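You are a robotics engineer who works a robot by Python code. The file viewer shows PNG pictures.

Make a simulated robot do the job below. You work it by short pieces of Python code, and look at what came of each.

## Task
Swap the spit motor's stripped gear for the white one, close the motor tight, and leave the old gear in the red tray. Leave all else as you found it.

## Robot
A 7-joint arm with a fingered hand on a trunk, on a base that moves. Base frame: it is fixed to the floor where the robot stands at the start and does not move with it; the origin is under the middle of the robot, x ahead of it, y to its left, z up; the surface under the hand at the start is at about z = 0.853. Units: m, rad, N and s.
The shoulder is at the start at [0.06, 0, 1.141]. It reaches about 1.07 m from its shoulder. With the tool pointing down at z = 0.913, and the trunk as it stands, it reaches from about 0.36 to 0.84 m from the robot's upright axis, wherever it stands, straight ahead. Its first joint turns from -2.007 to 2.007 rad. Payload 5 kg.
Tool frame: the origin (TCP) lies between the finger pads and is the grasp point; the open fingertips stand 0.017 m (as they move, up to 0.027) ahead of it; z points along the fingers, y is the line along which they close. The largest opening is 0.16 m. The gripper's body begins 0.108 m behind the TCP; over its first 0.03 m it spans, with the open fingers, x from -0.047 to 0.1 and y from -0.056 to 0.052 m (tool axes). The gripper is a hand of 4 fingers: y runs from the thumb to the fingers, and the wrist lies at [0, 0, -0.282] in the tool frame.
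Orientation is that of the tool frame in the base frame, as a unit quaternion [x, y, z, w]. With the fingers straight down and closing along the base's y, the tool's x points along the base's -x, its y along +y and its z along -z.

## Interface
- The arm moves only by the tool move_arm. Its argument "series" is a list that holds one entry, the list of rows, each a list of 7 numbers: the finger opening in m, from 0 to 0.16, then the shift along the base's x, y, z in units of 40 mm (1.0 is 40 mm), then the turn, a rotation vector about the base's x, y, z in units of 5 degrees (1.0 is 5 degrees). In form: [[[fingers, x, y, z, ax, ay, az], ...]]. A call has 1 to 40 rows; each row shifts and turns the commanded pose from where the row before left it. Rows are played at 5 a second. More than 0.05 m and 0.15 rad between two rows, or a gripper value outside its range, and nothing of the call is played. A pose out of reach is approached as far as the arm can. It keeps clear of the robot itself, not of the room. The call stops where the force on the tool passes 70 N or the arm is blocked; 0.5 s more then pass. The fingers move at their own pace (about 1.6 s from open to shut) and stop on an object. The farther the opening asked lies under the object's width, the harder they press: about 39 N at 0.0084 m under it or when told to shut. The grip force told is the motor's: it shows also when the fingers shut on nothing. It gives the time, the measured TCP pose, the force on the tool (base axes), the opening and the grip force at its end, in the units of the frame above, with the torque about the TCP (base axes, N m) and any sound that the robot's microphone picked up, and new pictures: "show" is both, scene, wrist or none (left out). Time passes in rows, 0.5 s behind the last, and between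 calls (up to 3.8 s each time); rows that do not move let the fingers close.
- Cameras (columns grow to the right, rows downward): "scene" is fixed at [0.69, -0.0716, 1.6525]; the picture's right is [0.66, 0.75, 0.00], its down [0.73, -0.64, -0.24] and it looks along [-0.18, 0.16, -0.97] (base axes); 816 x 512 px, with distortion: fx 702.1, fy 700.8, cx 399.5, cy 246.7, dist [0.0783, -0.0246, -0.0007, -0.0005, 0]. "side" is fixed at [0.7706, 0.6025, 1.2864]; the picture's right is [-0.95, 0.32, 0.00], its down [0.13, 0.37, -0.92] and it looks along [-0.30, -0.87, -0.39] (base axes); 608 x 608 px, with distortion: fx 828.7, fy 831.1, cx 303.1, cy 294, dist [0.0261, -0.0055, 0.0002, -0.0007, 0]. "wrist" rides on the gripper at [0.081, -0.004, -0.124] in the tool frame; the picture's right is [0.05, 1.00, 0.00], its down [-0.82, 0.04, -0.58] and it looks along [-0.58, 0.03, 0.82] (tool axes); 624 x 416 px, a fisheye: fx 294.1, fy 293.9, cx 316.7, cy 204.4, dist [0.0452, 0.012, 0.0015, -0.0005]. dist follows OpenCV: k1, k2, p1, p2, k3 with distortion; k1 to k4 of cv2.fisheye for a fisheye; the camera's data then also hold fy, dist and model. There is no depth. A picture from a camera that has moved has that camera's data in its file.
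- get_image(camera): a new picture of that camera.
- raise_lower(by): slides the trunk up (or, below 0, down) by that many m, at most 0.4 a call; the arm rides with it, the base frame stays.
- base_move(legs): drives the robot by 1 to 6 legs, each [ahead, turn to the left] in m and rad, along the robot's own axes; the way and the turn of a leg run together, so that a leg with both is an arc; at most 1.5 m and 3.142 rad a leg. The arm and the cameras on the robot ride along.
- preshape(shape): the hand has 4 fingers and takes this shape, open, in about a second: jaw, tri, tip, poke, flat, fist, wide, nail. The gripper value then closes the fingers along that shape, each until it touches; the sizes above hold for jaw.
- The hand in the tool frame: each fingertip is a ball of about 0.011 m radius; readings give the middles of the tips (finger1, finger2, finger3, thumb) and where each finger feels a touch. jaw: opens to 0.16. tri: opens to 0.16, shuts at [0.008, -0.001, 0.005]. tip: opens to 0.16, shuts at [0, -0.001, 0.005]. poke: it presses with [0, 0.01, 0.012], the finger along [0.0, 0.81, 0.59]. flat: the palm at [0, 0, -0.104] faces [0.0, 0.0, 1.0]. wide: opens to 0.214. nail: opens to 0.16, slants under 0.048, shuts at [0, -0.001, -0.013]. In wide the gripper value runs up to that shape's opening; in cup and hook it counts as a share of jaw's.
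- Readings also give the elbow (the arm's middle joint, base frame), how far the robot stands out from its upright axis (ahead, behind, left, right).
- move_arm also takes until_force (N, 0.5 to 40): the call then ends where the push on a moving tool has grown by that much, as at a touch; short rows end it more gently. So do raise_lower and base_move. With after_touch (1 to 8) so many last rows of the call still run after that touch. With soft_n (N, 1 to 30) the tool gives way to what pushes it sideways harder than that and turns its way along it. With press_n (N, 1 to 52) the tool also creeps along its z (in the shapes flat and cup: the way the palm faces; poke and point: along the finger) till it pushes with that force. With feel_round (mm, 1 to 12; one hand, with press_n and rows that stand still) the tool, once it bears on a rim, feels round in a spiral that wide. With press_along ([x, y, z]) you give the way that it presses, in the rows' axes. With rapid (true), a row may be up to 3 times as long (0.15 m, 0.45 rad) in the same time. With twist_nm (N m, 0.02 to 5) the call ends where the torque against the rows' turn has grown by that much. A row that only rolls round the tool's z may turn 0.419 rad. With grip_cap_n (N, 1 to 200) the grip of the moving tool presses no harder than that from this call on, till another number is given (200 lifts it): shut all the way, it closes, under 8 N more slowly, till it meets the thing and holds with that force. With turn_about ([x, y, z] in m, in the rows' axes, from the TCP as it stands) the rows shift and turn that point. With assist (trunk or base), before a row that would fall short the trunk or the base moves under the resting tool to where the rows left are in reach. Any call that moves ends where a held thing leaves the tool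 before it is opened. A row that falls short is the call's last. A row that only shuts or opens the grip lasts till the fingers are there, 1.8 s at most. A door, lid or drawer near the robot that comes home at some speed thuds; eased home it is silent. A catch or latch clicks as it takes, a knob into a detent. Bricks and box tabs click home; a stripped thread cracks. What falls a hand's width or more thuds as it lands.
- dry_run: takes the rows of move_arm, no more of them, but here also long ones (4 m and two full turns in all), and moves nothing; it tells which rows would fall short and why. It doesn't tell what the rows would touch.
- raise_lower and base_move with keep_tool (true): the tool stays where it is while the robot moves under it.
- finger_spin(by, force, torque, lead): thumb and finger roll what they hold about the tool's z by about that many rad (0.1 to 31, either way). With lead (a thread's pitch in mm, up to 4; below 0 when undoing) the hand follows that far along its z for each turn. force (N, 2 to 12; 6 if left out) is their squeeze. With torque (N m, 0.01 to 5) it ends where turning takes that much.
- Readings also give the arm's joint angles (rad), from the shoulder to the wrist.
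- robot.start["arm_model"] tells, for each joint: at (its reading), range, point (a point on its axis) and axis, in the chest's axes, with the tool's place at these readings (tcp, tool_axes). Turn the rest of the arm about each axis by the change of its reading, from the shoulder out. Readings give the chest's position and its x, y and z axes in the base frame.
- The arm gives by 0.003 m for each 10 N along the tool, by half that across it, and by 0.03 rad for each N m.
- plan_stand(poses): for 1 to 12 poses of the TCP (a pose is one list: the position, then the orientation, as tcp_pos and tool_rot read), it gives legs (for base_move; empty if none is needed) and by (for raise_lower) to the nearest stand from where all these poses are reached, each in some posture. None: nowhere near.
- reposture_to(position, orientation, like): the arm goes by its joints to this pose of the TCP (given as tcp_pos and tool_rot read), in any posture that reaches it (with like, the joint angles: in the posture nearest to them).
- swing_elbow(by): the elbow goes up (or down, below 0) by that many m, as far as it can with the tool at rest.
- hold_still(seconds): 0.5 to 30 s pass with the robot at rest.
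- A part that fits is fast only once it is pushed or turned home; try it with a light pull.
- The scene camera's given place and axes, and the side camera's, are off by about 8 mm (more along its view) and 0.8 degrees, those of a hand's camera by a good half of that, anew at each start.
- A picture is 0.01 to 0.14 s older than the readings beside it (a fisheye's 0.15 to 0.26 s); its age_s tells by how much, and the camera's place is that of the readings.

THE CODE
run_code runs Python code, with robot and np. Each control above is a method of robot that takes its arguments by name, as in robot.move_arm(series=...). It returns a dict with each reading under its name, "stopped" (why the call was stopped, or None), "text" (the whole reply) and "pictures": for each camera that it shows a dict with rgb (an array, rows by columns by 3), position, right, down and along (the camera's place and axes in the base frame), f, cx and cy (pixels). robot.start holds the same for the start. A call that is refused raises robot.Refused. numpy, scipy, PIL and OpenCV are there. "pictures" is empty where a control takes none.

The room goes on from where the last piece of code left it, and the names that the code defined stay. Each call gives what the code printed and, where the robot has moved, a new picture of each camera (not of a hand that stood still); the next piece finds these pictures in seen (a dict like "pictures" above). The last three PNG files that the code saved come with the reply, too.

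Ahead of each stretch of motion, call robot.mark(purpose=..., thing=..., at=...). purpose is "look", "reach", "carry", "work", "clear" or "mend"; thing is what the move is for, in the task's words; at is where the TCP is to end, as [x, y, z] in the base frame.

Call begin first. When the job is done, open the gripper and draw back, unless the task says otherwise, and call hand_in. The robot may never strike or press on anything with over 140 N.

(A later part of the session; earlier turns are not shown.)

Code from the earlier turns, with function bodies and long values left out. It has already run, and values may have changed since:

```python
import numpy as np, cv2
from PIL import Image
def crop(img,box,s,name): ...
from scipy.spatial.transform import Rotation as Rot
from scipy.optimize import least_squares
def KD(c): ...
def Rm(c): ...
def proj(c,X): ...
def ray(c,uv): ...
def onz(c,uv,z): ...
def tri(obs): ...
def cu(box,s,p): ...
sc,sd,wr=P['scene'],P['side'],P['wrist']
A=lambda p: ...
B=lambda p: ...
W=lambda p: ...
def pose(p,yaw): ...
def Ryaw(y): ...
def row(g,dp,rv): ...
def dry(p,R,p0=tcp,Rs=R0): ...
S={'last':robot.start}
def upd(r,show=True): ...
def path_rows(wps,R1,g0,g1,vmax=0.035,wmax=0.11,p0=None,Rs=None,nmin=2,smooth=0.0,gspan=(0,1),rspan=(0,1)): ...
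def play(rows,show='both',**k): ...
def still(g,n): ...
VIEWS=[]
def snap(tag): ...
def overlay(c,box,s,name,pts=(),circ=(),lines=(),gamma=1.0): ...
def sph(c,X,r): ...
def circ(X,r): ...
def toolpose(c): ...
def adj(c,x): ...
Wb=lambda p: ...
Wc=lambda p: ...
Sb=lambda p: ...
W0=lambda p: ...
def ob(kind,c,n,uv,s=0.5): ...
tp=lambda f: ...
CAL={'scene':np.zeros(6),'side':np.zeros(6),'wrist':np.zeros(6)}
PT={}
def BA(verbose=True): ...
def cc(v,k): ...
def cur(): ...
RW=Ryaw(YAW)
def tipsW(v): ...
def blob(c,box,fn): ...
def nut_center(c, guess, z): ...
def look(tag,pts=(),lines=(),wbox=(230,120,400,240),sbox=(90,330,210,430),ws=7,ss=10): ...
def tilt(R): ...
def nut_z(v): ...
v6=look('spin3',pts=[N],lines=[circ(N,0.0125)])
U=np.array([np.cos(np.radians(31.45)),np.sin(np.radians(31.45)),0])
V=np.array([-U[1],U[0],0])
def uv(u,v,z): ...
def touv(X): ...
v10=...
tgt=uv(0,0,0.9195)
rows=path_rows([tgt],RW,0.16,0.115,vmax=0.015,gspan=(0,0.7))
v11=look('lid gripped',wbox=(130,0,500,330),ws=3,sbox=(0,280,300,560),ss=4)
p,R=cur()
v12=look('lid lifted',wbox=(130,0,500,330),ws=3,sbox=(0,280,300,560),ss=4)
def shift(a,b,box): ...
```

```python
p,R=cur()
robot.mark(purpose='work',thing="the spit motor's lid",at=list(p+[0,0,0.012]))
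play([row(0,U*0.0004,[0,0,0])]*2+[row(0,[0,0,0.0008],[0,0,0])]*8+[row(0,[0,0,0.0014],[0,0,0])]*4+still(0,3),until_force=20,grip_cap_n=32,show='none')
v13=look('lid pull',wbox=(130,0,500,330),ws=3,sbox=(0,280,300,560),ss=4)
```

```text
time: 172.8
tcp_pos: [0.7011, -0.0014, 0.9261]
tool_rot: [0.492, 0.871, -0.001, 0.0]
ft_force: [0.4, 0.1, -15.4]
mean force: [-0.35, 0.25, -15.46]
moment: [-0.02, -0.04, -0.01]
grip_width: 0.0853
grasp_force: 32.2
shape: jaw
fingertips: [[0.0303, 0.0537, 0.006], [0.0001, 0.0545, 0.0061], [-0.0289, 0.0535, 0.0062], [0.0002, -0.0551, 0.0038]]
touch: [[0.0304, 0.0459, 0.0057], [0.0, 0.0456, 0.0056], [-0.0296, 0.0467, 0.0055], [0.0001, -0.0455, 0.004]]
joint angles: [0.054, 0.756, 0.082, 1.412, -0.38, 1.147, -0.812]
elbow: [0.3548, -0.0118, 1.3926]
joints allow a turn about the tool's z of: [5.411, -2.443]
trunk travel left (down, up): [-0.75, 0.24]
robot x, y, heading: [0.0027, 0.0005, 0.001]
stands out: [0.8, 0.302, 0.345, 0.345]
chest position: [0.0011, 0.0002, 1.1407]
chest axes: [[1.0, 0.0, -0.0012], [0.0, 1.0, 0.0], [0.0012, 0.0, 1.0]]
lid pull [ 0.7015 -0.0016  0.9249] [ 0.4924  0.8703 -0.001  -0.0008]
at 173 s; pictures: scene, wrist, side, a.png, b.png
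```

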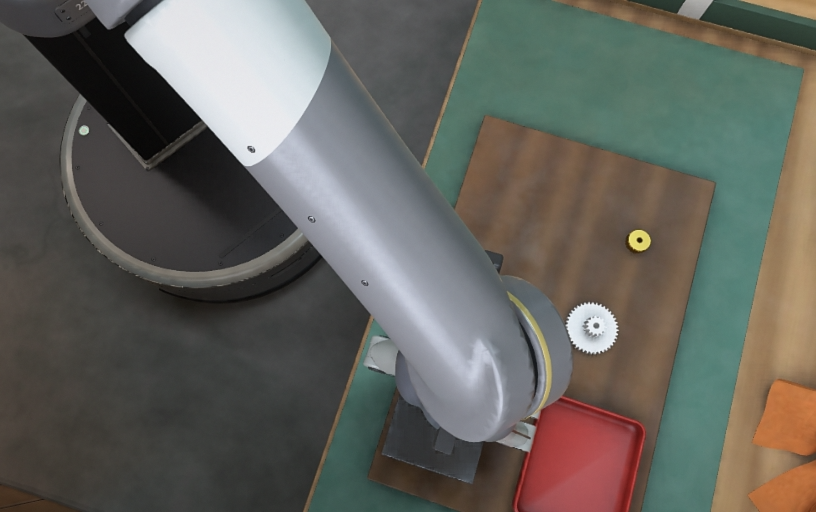

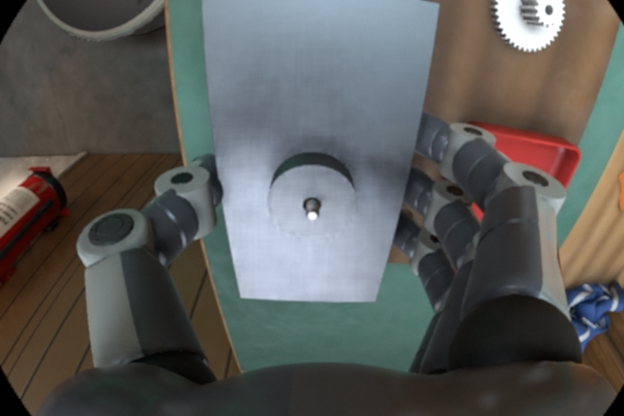

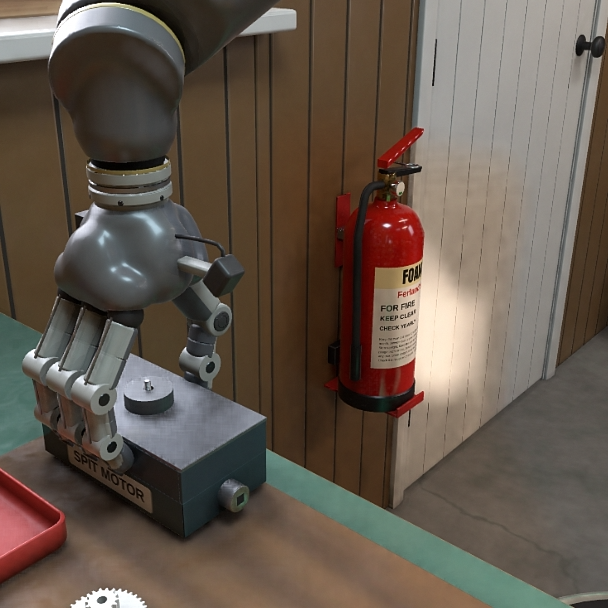

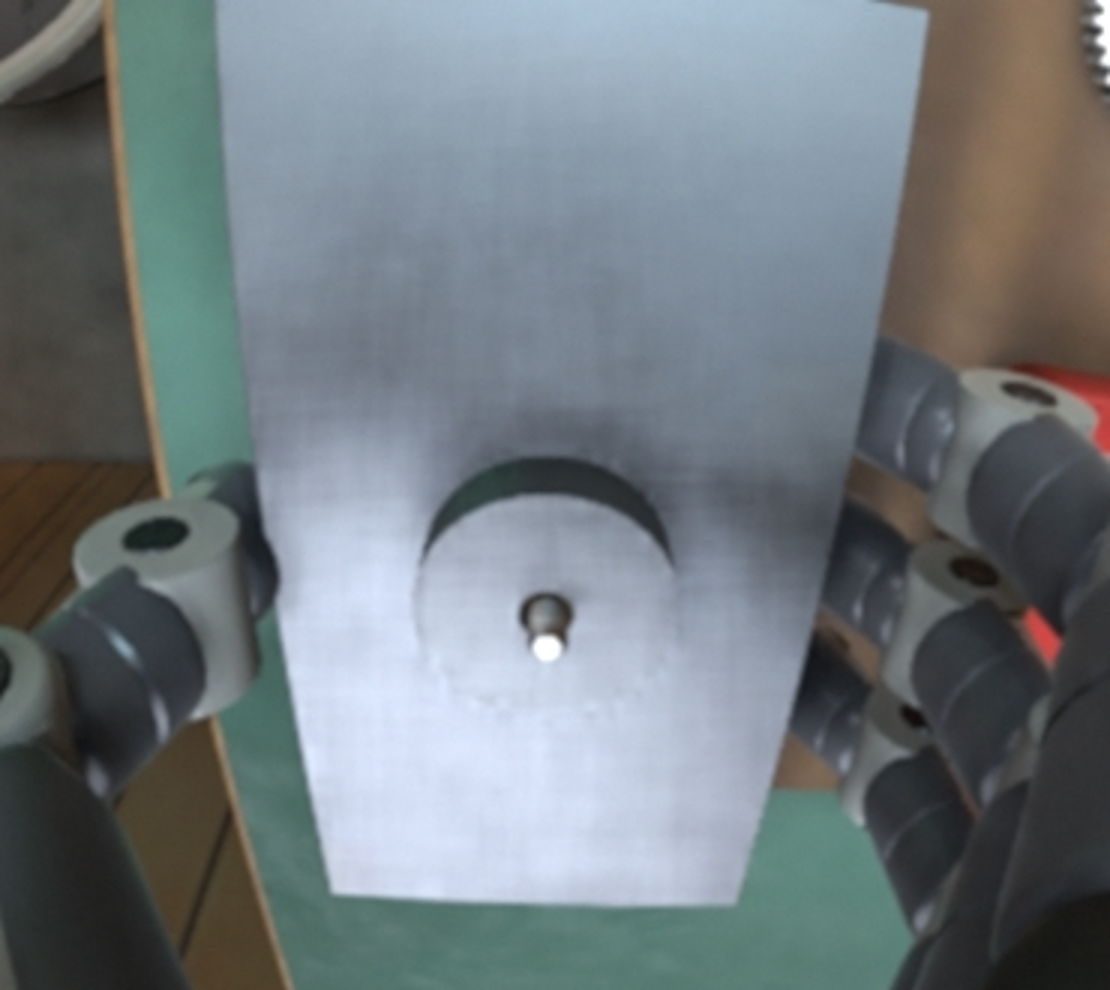

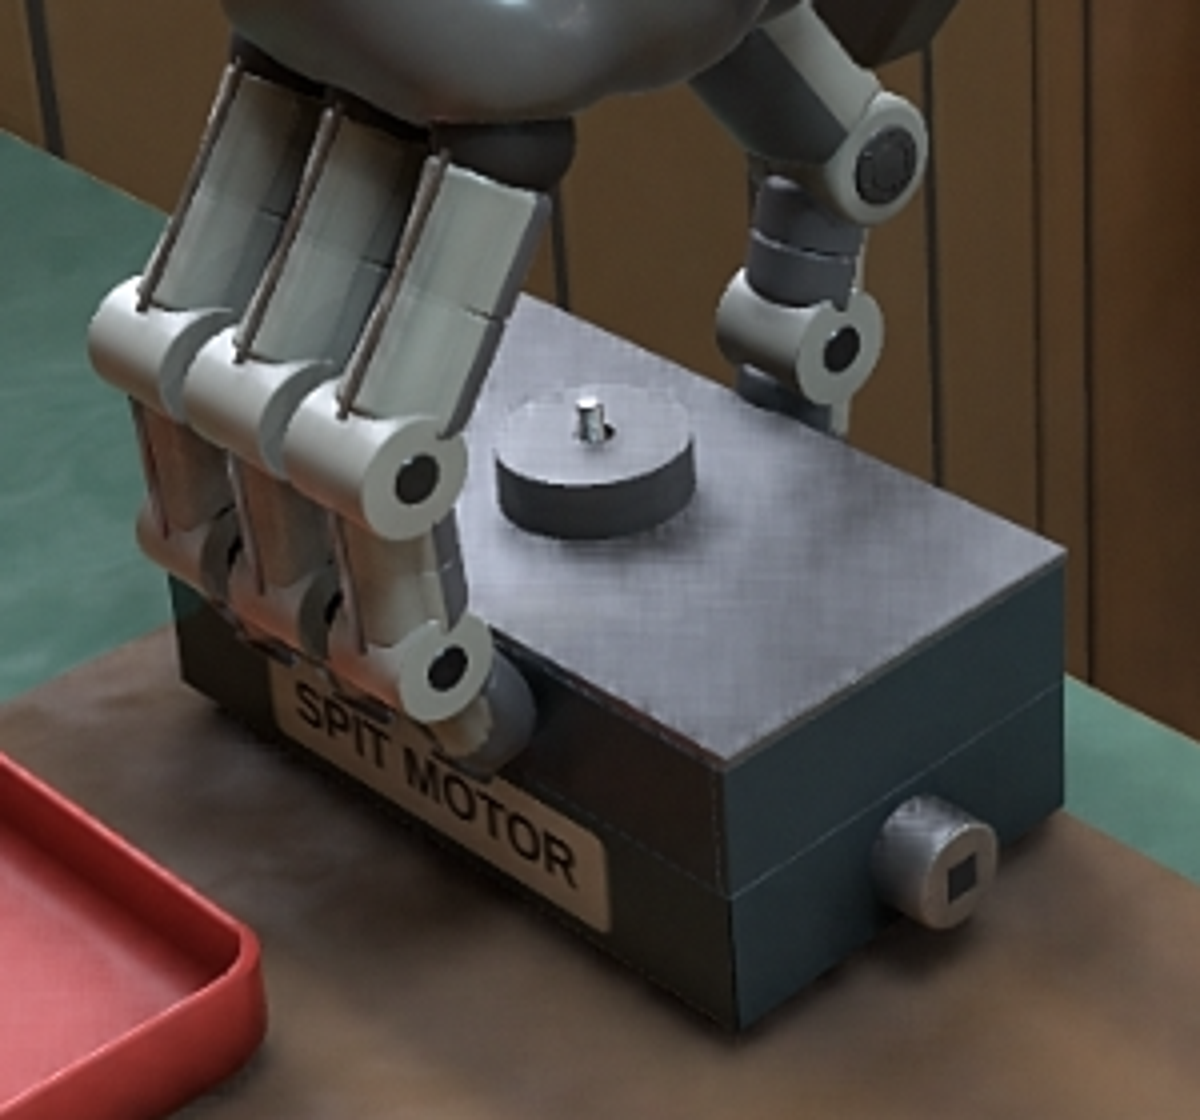

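```python
def edge_x(img,y0,y1,x0,x1):
    g=img[y0:y1,x0:x1].astype(float).mean(0); d=np.linalg.norm(np.diff(g,axis=0),axis=1); d=np.maximum(d-0.3*d.max(),0)
    return round(x0+0.5+(d*np.arange(len(d))).sum()/d.sum(),2)
for v in VIEWS:
    if v['tag'] in('start','over nut','pinch nut','spin1','spin2','spin3','over lid','lid gripped','lid lifted','lid pull'):
        im=v['side']['rgb']
        print(v['tag'].ljust(12),'upper right',edge_x(im,426,444,261,271),'lower right',edge_x(im,458,478,261,271),'upper corner',edge_x(im,480,502,177,187),'lower corner',edge_x(im,512,532,179,189),'boss R',edge_x(im,398,404,169,179))
ims=[VIEWS[0]['side']['rgb'],v10['side']['rgb'],v13['side']['rgb']]
a=np.hstack([i[455:545,165:205] for i in ims]); a=(255*(a/255.)**0.55).astype(np.uint8)
Image.fromarray(a).resize((a.shape[1]*11,a.shape[0]*11),Image.BICUBIC).save('a.png')
a=np.hstack([i[405:495,240:280] for i in ims]); a=(255*(a/255.)**0.55).astype(np.uint8)
Image.fromarray(a).resize((a.shape[1]*11,a.shape[0]*11),Image.BICUBIC).save('b.png')
```

```text
start        upper right 265.6 lower right 265.5 upper corner 180.35 lower corner 183.5 boss R 172.91
over nut     upper right 265.53 lower right 265.5 upper corner 180.39 lower corner 183.5 boss R 172.91
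pinch nut    upper right 265.54 lower right 265.5 upper corner 180.89 lower corner 183.5 boss R 173.38
spin1        upper right 265.52 lower right 265.5 upper corner 180.63 lower corner 183.5 boss R 173.07
spin2        upper right 265.5 lower right 265.5 upper corner 180.91 lower corner 183.5 boss R 173.42
spin3        upper right 265.52 lower right 265.5 upper corner 180.9 lower corner 183.5 boss R 173.5
over lid     upper right 265.48 lower right 265.5 upper corner 180.73 lower corner 183.5 boss R 173.5
lid gripped  upper right 265.56 lower right 265.5 upper corner 180.67 lower corner 183.5 boss R 173.56
lid lifted   upper right 265.58 lower right 265.5 upper corner 181.05 lower corner 183.5 boss R 173.5
lid pull     upper right 265.63 lower right 265.5 upper corner 180.82 lower corner 183.5 boss R 173.5
at 173 s; pictures: a.png, b.png
```

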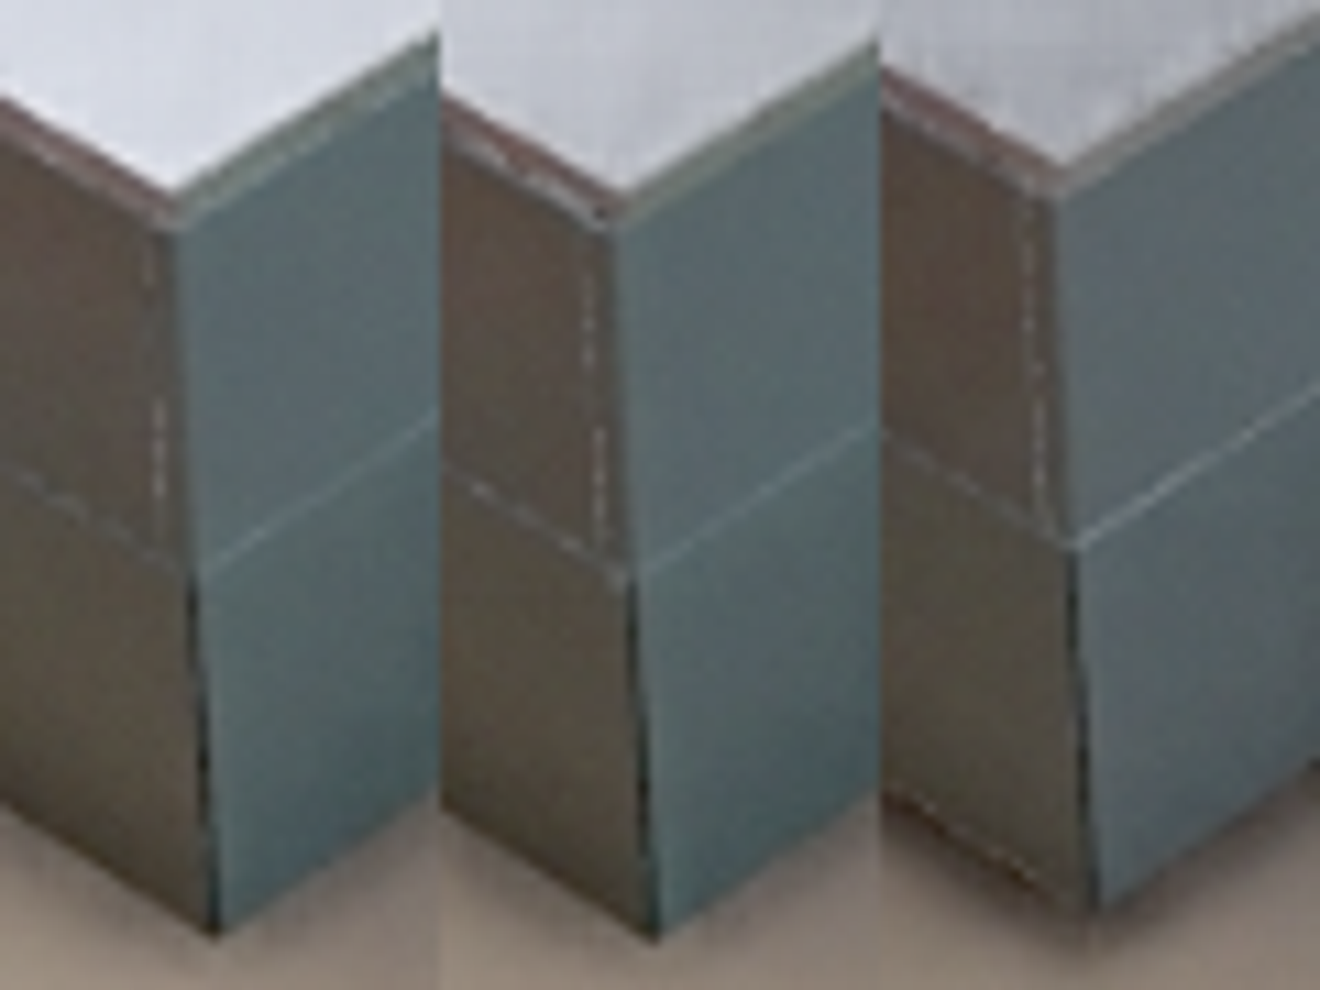

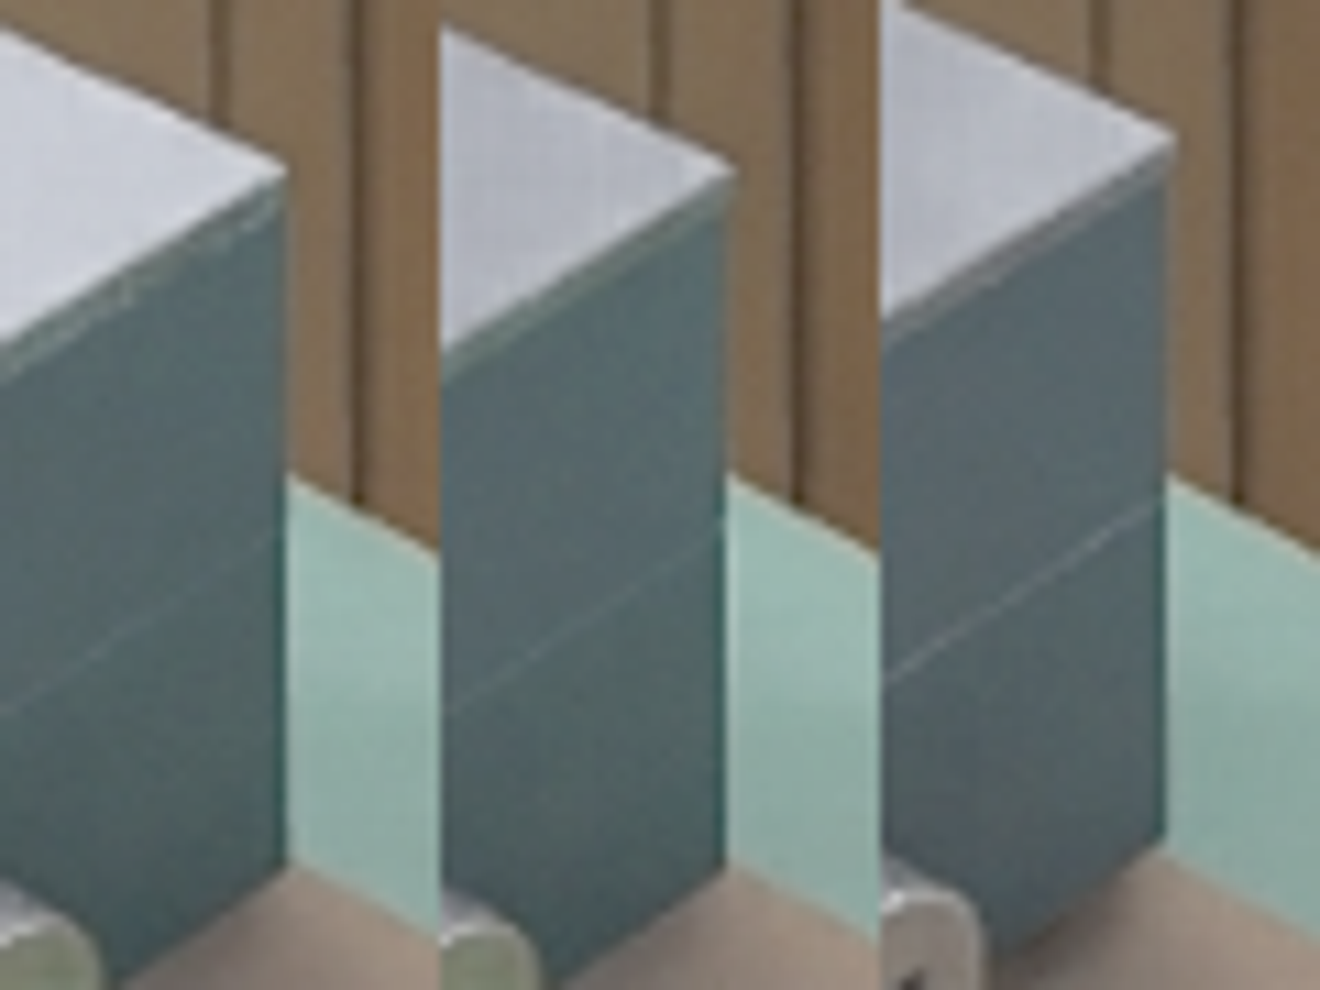

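```python
p,R=cur()
robot.mark(purpose='mend',thing="the spit motor",at=[p[0],p[1],0.9215])
play([row(0,[0,0,-0.0013],[0,0,0])]*8+still(0,3),until_force=18,grip_cap_n=32,show='none')
v14=snap('set back'); print(v14['p'])
print([shift(sd['rgb'],v14['side']['rgb'],b) for b in ((250,410,275,432),(168,460,196,482),(215,478,255,520),(330,370,420,420))])
```

```text
time: 175.2
tcp_pos: [0.7032, -0.0023, 0.9203]
tool_rot: [0.493, 0.87, 0.0, 0.0]
ft_force: [1.4, -2.1, 0.1]
mean force: [0.68, -1.94, -0.57]
moment: [0.02, -0.02, -0.01]
grip_width: 0.0852
grasp_force: 31.7
shape: jaw
fingertips: [[0.0303, 0.0537, 0.006], [0.0001, 0.0545, 0.0061], [-0.0289, 0.0535, 0.0062], [0.0002, -0.0551, 0.0038]]
touch: [[0.0302, 0.0464, 0.0062], [0.0001, 0.0467, 0.006], [-0.0296, 0.0461, 0.006], [0.0001, -0.0465, 0.0044]]
joint angles: [0.056, 0.766, 0.082, 1.408, -0.379, 1.138, -0.81]
elbow: [0.3569, -0.0157, 1.3927]
joints allow a turn about the tool's z of: [5.411, -2.443]
trunk travel left (down, up): [-0.75, 0.24]
robot x, y, heading: [0.0027, 0.0005, 0.001]
stands out: [0.801, 0.302, 0.345, 0.345]
chest position: [-0.0003, -0.0002, 1.1411]
chest axes: [[1.0, -0.0001, -0.0002], [0.0001, 1.0, 0.0001], [0.0002, -0.0001, 1.0]]
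[ 0.7022 -0.0018  0.9211]
[array([-0.2 ,  0.81], dtype=float32), array([0.07, 1.23], dtype=float32), array([-1.08,  0.84], dtype=float32), array([ 0.01, -0.01], dtype=float32)]
at 175 s; pictures: scene, wrist, side
```

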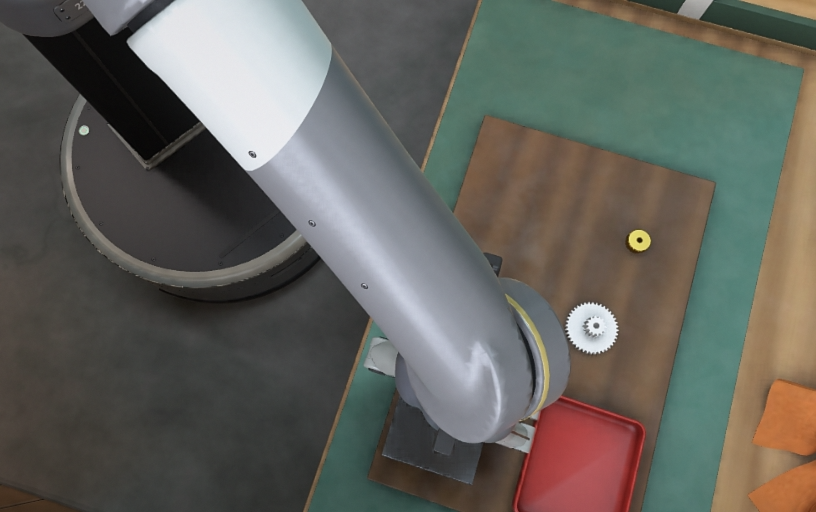

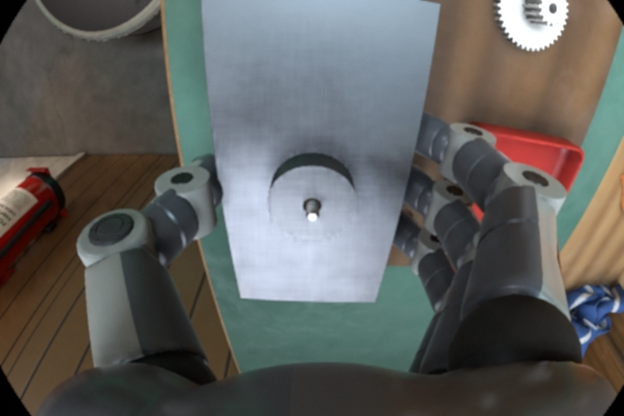

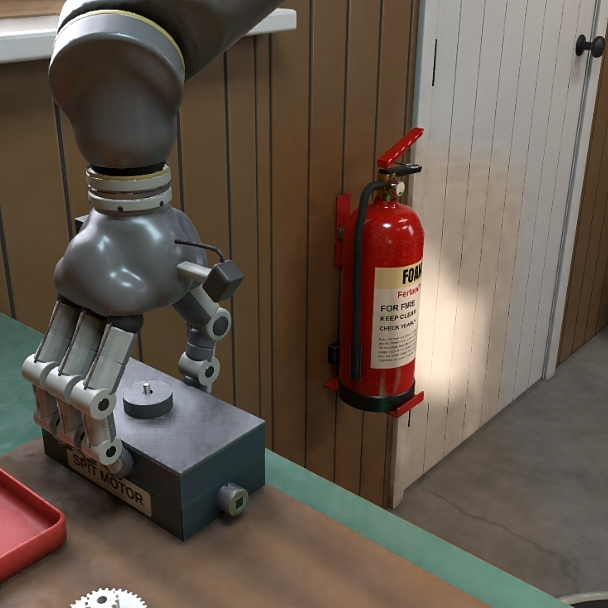

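```python
p,R=cur(); tgt=np.array([p[0]-0.001,p[1]+0.0005,0.962])
robot.mark(purpose='mend',thing="the spit motor's lid",at=list(tgt))
rows=[row(0.097,[0,0,0],[0,0,0]),row(0.108,[0,0,0],[0,0,0])]+path_rows([tgt],RW,0.108,0.15,vmax=0.015)
play(rows,show='none')
upd(robot.preshape(shape='tip'))
v15=look('over boss',wbox=(190,0,450,280),ws=4,sbox=(0,280,300,560),ss=4)
```

```text
time: 177.9
tcp_pos: [0.7017, -0.0003, 0.9627]
tool_rot: [0.488, 0.873, -0.001, -0.001]
ft_force: [-0.1, 1.2, -0.6]
moment: [-0.01, 0.02, -0.01]
grip_width: 0.1486
grasp_force: 0.0
shape: jaw
fingertips: [[0.0302, 0.0839, 0.007], [-0.0001, 0.0856, 0.007], [-0.0305, 0.0854, 0.0073], [0.0001, -0.0868, 0.0042]]
joint angles: [0.056, 0.71, 0.084, 1.393, -0.4, 1.222, -0.848]
elbow: [0.3429, -0.0127, 1.4067]
joints allow a turn about the tool's z of: [5.411, -2.443]
trunk travel left (down, up): [-0.75, 0.24]
robot x, y, heading: [0.0027, 0.0005, 0.001]
stands out: [0.808, 0.302, 0.345, 0.345]
chest position: [-0.0005, -0.0001, 1.141]
chest axes: [[1.0, 0.0, -0.0001], [0.0, 1.0, 0.0], [0.0001, 0.0, 1.0]]
time: 178.8
tcp_pos: [0.7015, -0.0002, 0.9623]
tool_rot: [0.488, 0.873, -0.001, -0.001]
ft_force: [0.5, 0.4, 0.2]
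moment: [0.0, -0.01, 0.0]
grip_width: 0.1599
grasp_force: 0.1
shape: tip
fingertips: [[0.03, 0.1222, -0.0133], [0.0004, 0.091, 0.006], [-0.0304, 0.124, -0.0134], [-0.0002, -0.093, 0.0032]]
joint angles: [0.056, 0.712, 0.084, 1.393, -0.4, 1.222, -0.848]
elbow: [0.3429, -0.0127, 1.4067]
trunk travel left (down, up): [-0.75, 0.24]
robot x, y, heading: [0.0027, 0.0005, 0.001]
stands out: [0.84, 0.302, 0.345, 0.345]
chest position: [-0.0005, -0.0, 1.141]
chest axes: [[1.0, 0.0, -0.0001], [0.0, 1.0, -0.0001], [0.0001, 0.0001, 1.0]]
over boss [ 0.6995 -0.0008  0.9599] [ 0.4878  0.8729 -0.0004  0.0001]
at 179 s; pictures: scene, wrist, side, a.png, b.png
```

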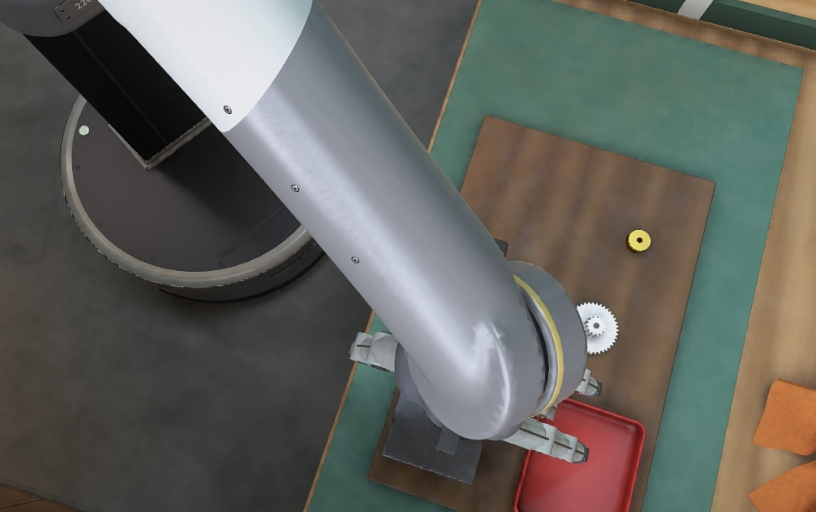

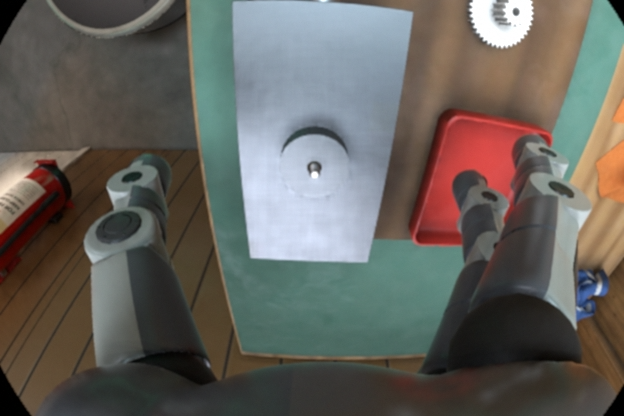

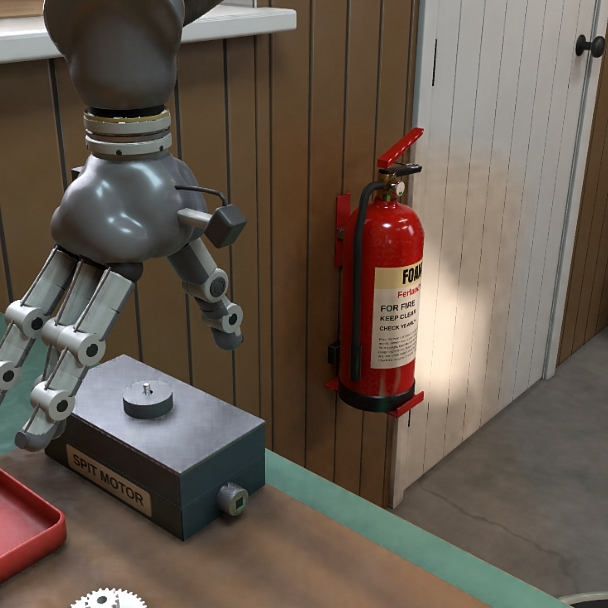

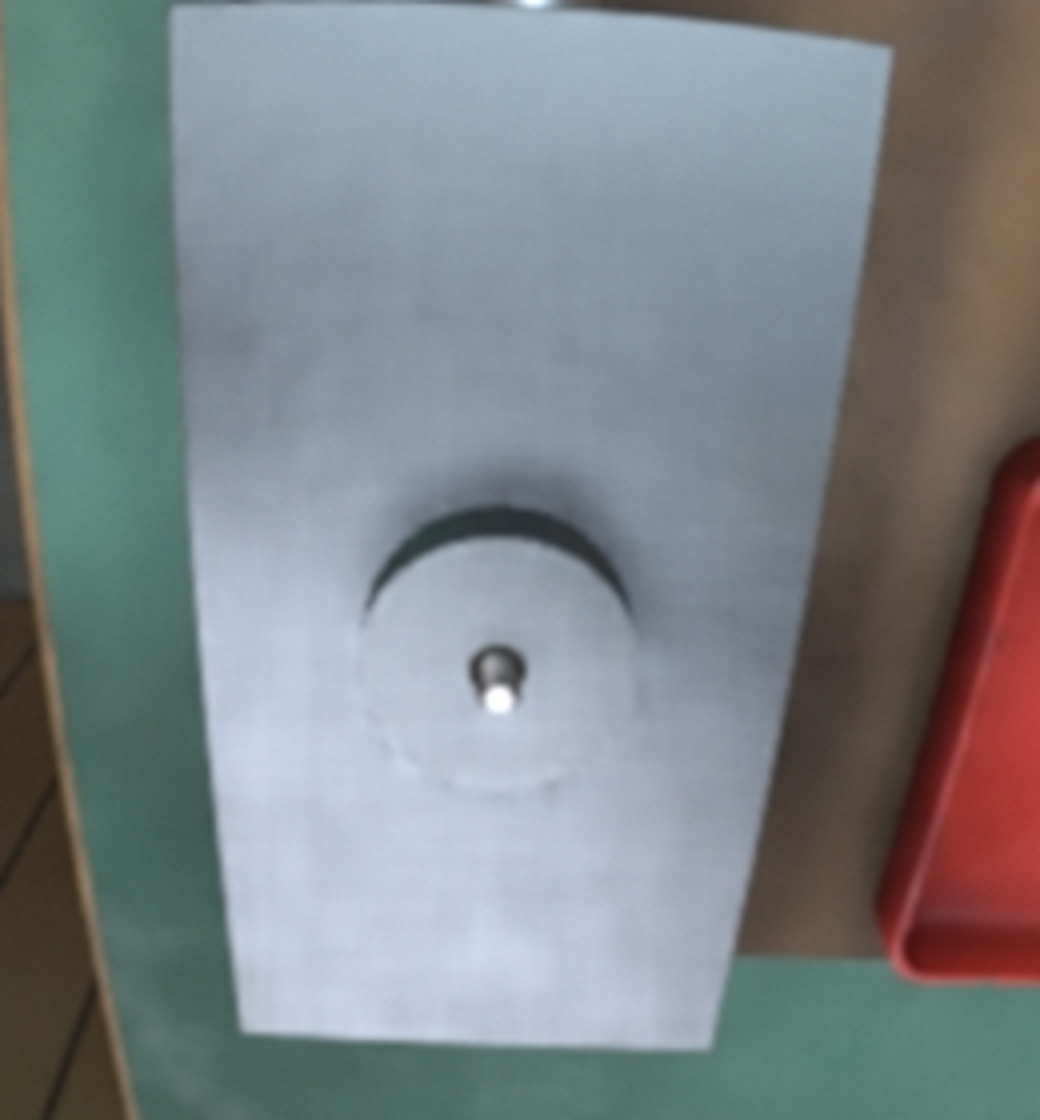

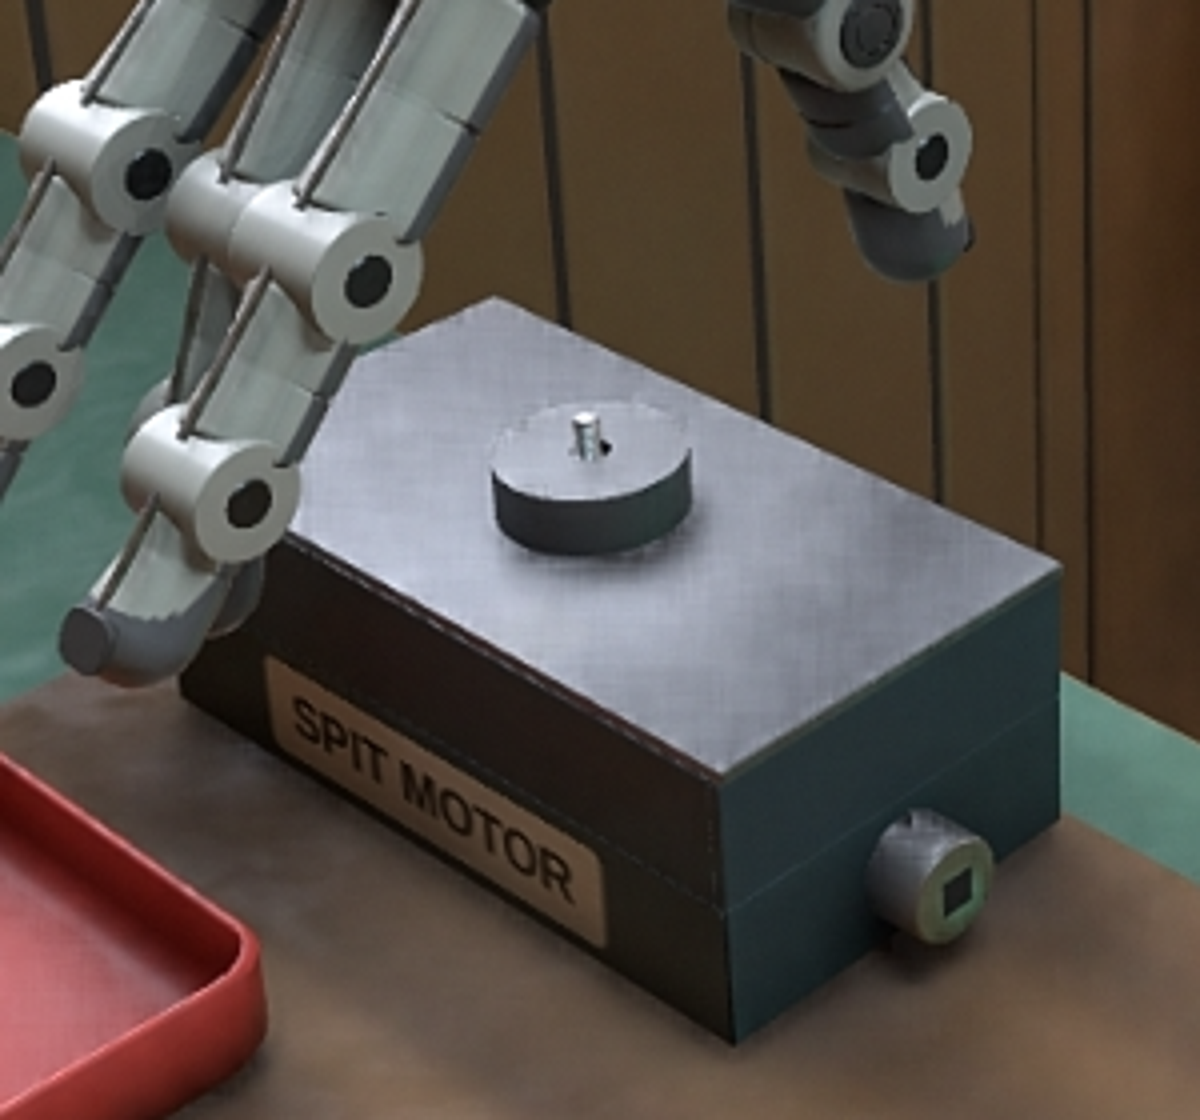

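```python
def pnp(c,X,uvs,sp=0.002,sr=0.002,s=0.4):
    X=np.array(X);uvs=np.array(uvs)
    r=least_squares(lambda x:np.r_[((proj(adj(c,x),X)-uvs)/s).ravel(),x[:3]/sp,x[3:]/sr],np.zeros(6),x_scale=1e-3)
    return adj(c,r.x),r.x,r.fun[:-6]*s
def tool_from_cal(c):
    # c is a calibrated wrist camera: undo the mount correction, then the nominal mount
    x=CAL['wrist']; M=Rot.from_rotvec(x[3:]).as_matrix().T@Rm(c); pos=c['position']-x[:3]@M
    d=dict(c); d['position']=pos; d['right'],d['down'],d['along']=M; return toolpose(d)
Wd=lambda p:cu((190,0),4,p)
C4=[PT[k] for k in('c_ul','c_ur','c_lr','c_ll')]
c2,x,res=pnp(cc(v15,'wrist'),C4,[Wd(p) for p in((170,6),(892,47),(712,1050),(241,1032))])
print(x,res); pl,Rl=tool_from_cal(c2); print('tool in the old lid frame',pl,tilt(Rl),touv(pl))
h=onz(c2,Wd((497,672)),0.9413); print('hole',h,touv(h), Rl.inv().apply(h-pl))
```

```text
[-0.0004  0.0005 -0.0005 -0.0001  0.0018 -0.0021] [ 0.0791 -0.2922  0.109   0.1394 -0.6808 -0.0306  0.3118  0.2044]
tool in the old lid frame [ 0.6991 -0.0013  0.9606] [-0.0525  0.0273 -0.0017] [-0.0003  0.0006  0.9606]
hole [ 0.6997 -0.0019  0.9413] [-0.0001 -0.0002  0.9413] [-0.0008  0.0003  0.0194]
at 179 s; pictures: none, as the robot has not moved
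```

```python
p,R=cur(); d=R.apply([-0.0007,0.0003,0]); 
robot.mark(purpose='reach',thing="the spit motor's lid",at=[p[0]+d[0],p[1]+d[1],0.9455])
gs=[0.14,0.12,0.10,0.08,0.068,0.06,0.056,0.056,0.056,0.056,0.056]; dz=[0,0.0005,0.001,0.0015,0.002,0.0025,0.0025,0.002,0.0015,0.0012,0.001]
rows=[row(g,d/len(gs)+[0,0,-z],[0,0,0]) for g,z in zip(gs,dz)]
play(rows,until_force=2.5,show='none')
if S['last']['stopped'] is None: play(still(0.0,4),grip_cap_n=10,show='none')
v16=look('boss pinched',wbox=(190,0,450,280),ws=4,sbox=(80,330,220,450),ss=8)
```

```text
time: 183.2
tcp_pos: [0.7017, -0.0005, 0.9472]
tool_rot: [0.488, 0.873, 0.0, 0.0]
ft_force: [-0.1, 0.0, 1.9]
moment: [0.03, -0.05, -0.01]
grip_width: 0.0569
grasp_force: 0.1
shape: tip
fingertips: [[0.03, 0.1222, -0.0133], [-0.0004, 0.0396, 0.0064], [-0.0301, 0.1229, -0.0117], [-0.0003, -0.0413, 0.004]]
touch: [-, [-0.0018, 0.0375, 0.0188], -, -]
joint angles: [0.058, 0.73, 0.084, 1.398, -0.391, 1.192, -0.84]
elbow: [0.3448, -0.0153, 1.4048]
joints allow a turn about the tool's z of: [5.411, -2.443]
trunk travel left (down, up): [-0.75, 0.24]
robot x, y, heading: [0.0027, 0.0005, 0.001]
stands out: [0.841, 0.302, 0.345, 0.345]
chest position: [-0.0006, -0.0001, 1.141]
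chest axes: [[1.0, 0.0, 0.0], [0.0, 1.0, 0.0], [0.0, 0.0, 1.0]]
stopped in row 11: the force on the tool changed by as much as was asked; the commanded pose now lies on the row's line, as far along as the tool got
boss pinched [ 0.7006 -0.002   0.9468] [ 0.488   0.8728 -0.0002 -0.0002]
at 183 s; pictures: scene, wrist, side, a.png, b.png
```

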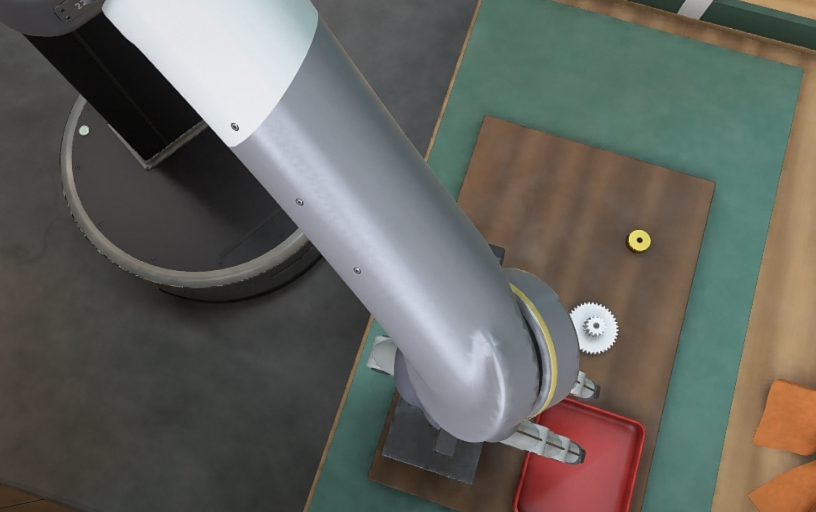

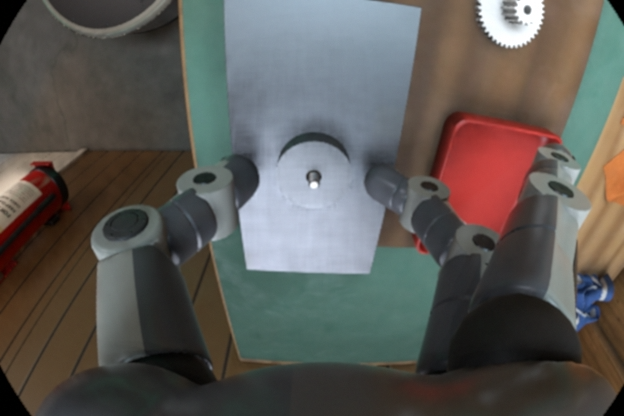

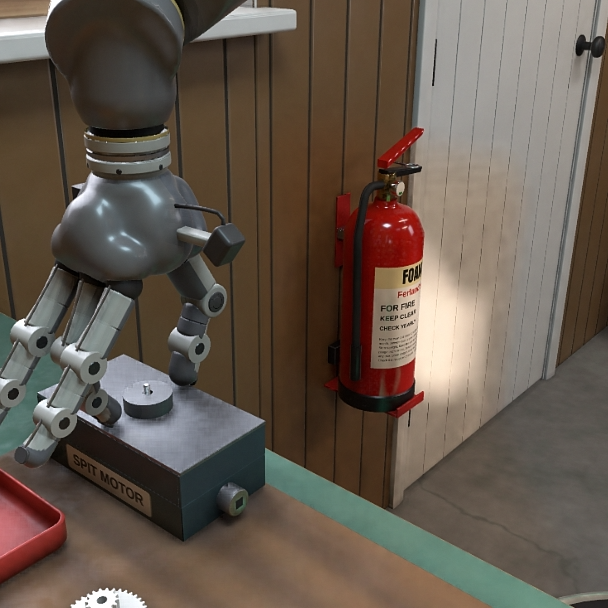

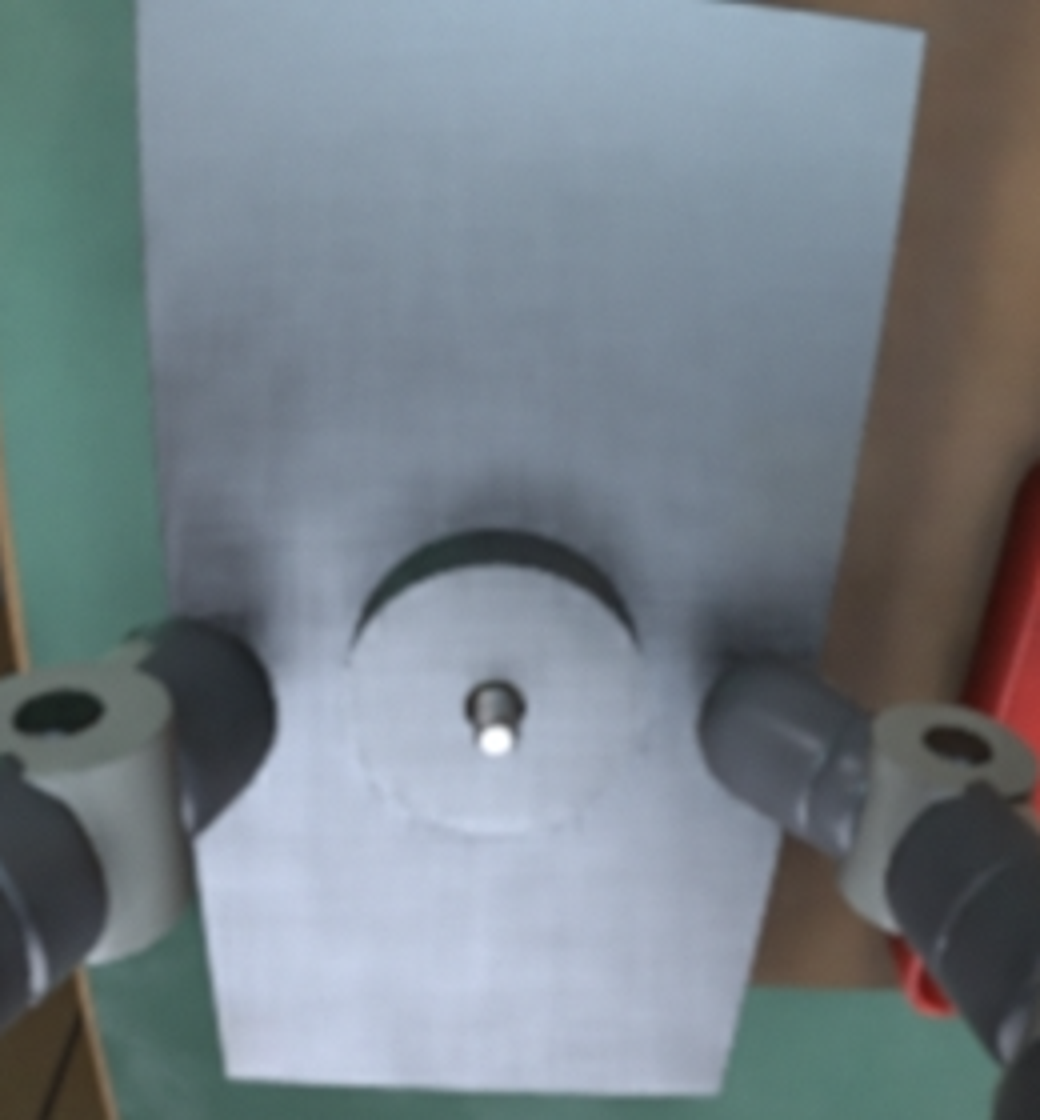

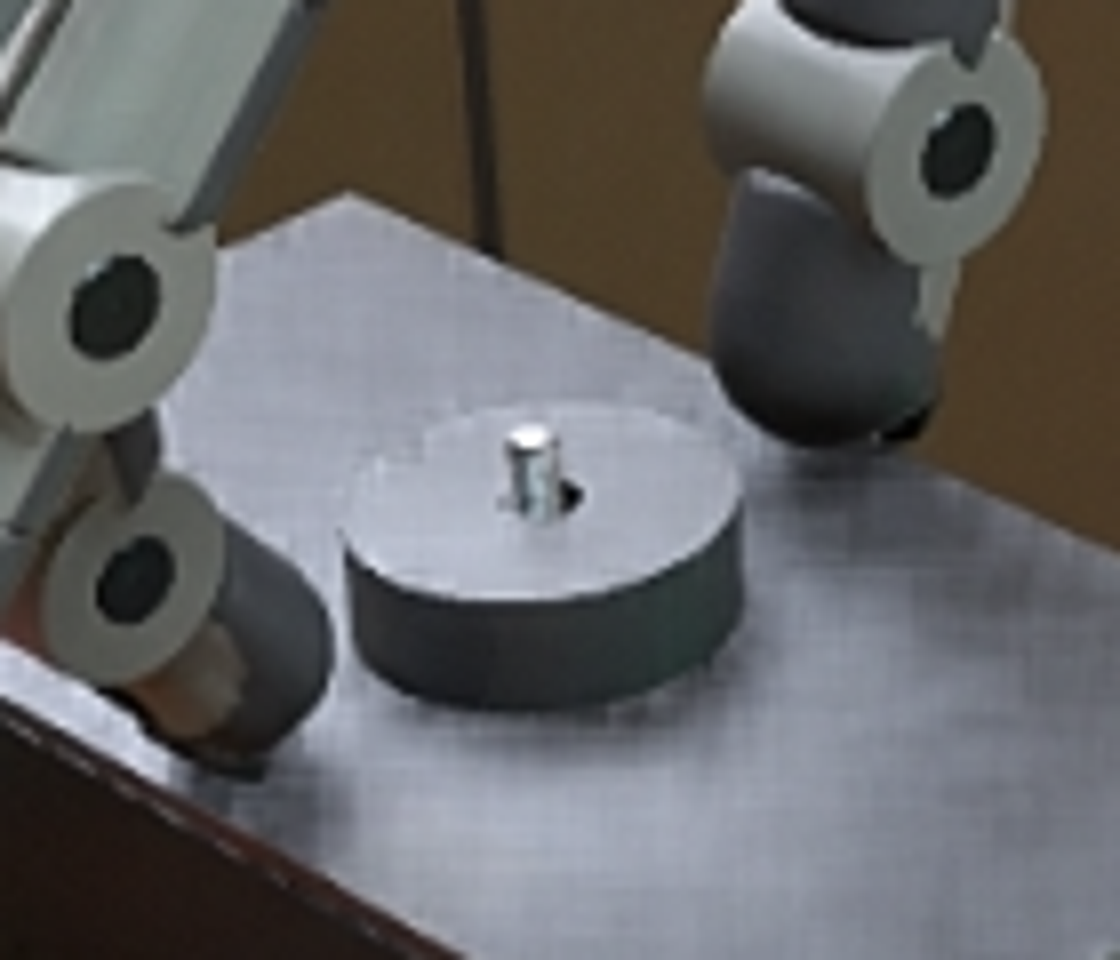

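```python
p,R=cur()
robot.mark(purpose='reach',thing="the spit motor's lid",at=list(p+[0,0,-0.0005]))
rv=V*np.radians(-1.5)
play([row(0.05,[0,0,0.0001],rv/2),row(0.044,[0,0,-0.0005],rv/2)]+still(0.0,4),grip_cap_n=12,show='none')
v16=look('boss pinched',wbox=(190,0,450,280),ws=4,sbox=(80,330,220,450),ss=8)
```

```text
time: 184.8
tcp_pos: [0.7014, 0.0, 0.9475]
tool_rot: [0.488, 0.873, 0.013, 0.007]
ft_force: [1.1, 1.0, 3.8]
mean force: [0.63, 0.28, 3.14]
moment: [-0.03, 0.05, -0.01]
grip_width: 0.0388
grasp_force: 12.0
shape: tip
fingertips: [[0.0307, 0.1016, 0.0016], [-0.0001, 0.0278, 0.0042], [-0.0299, 0.1048, 0.0014], [-0.0006, -0.03, 0.0025]]
touch: [-, [0.0009, 0.0198, 0.0065], -, [0.0007, -0.0211, 0.0071]]
joint angles: [0.07, 0.714, 0.093, 1.428, -0.37, 1.148, -0.833]
elbow: [0.344, -0.0147, 1.4082]
joints allow a turn about the tool's z of: [5.411, -2.443]
trunk travel left (down, up): [-0.75, 0.24]
robot x, y, heading: [0.0027, 0.0005, 0.001]
stands out: [0.825, 0.302, 0.345, 0.345]
chest position: [-0.0007, -0.0, 1.141]
chest axes: [[1.0, 0.0, 0.0001], [0.0, 1.0, -0.0001], [-0.0001, 0.0001, 1.0]]
boss pinched [ 0.7005 -0.0008  0.9468] [0.4885 0.8724 0.0113 0.0071]
at 185 s; pictures: scene, wrist, side, a.png, b.png
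```

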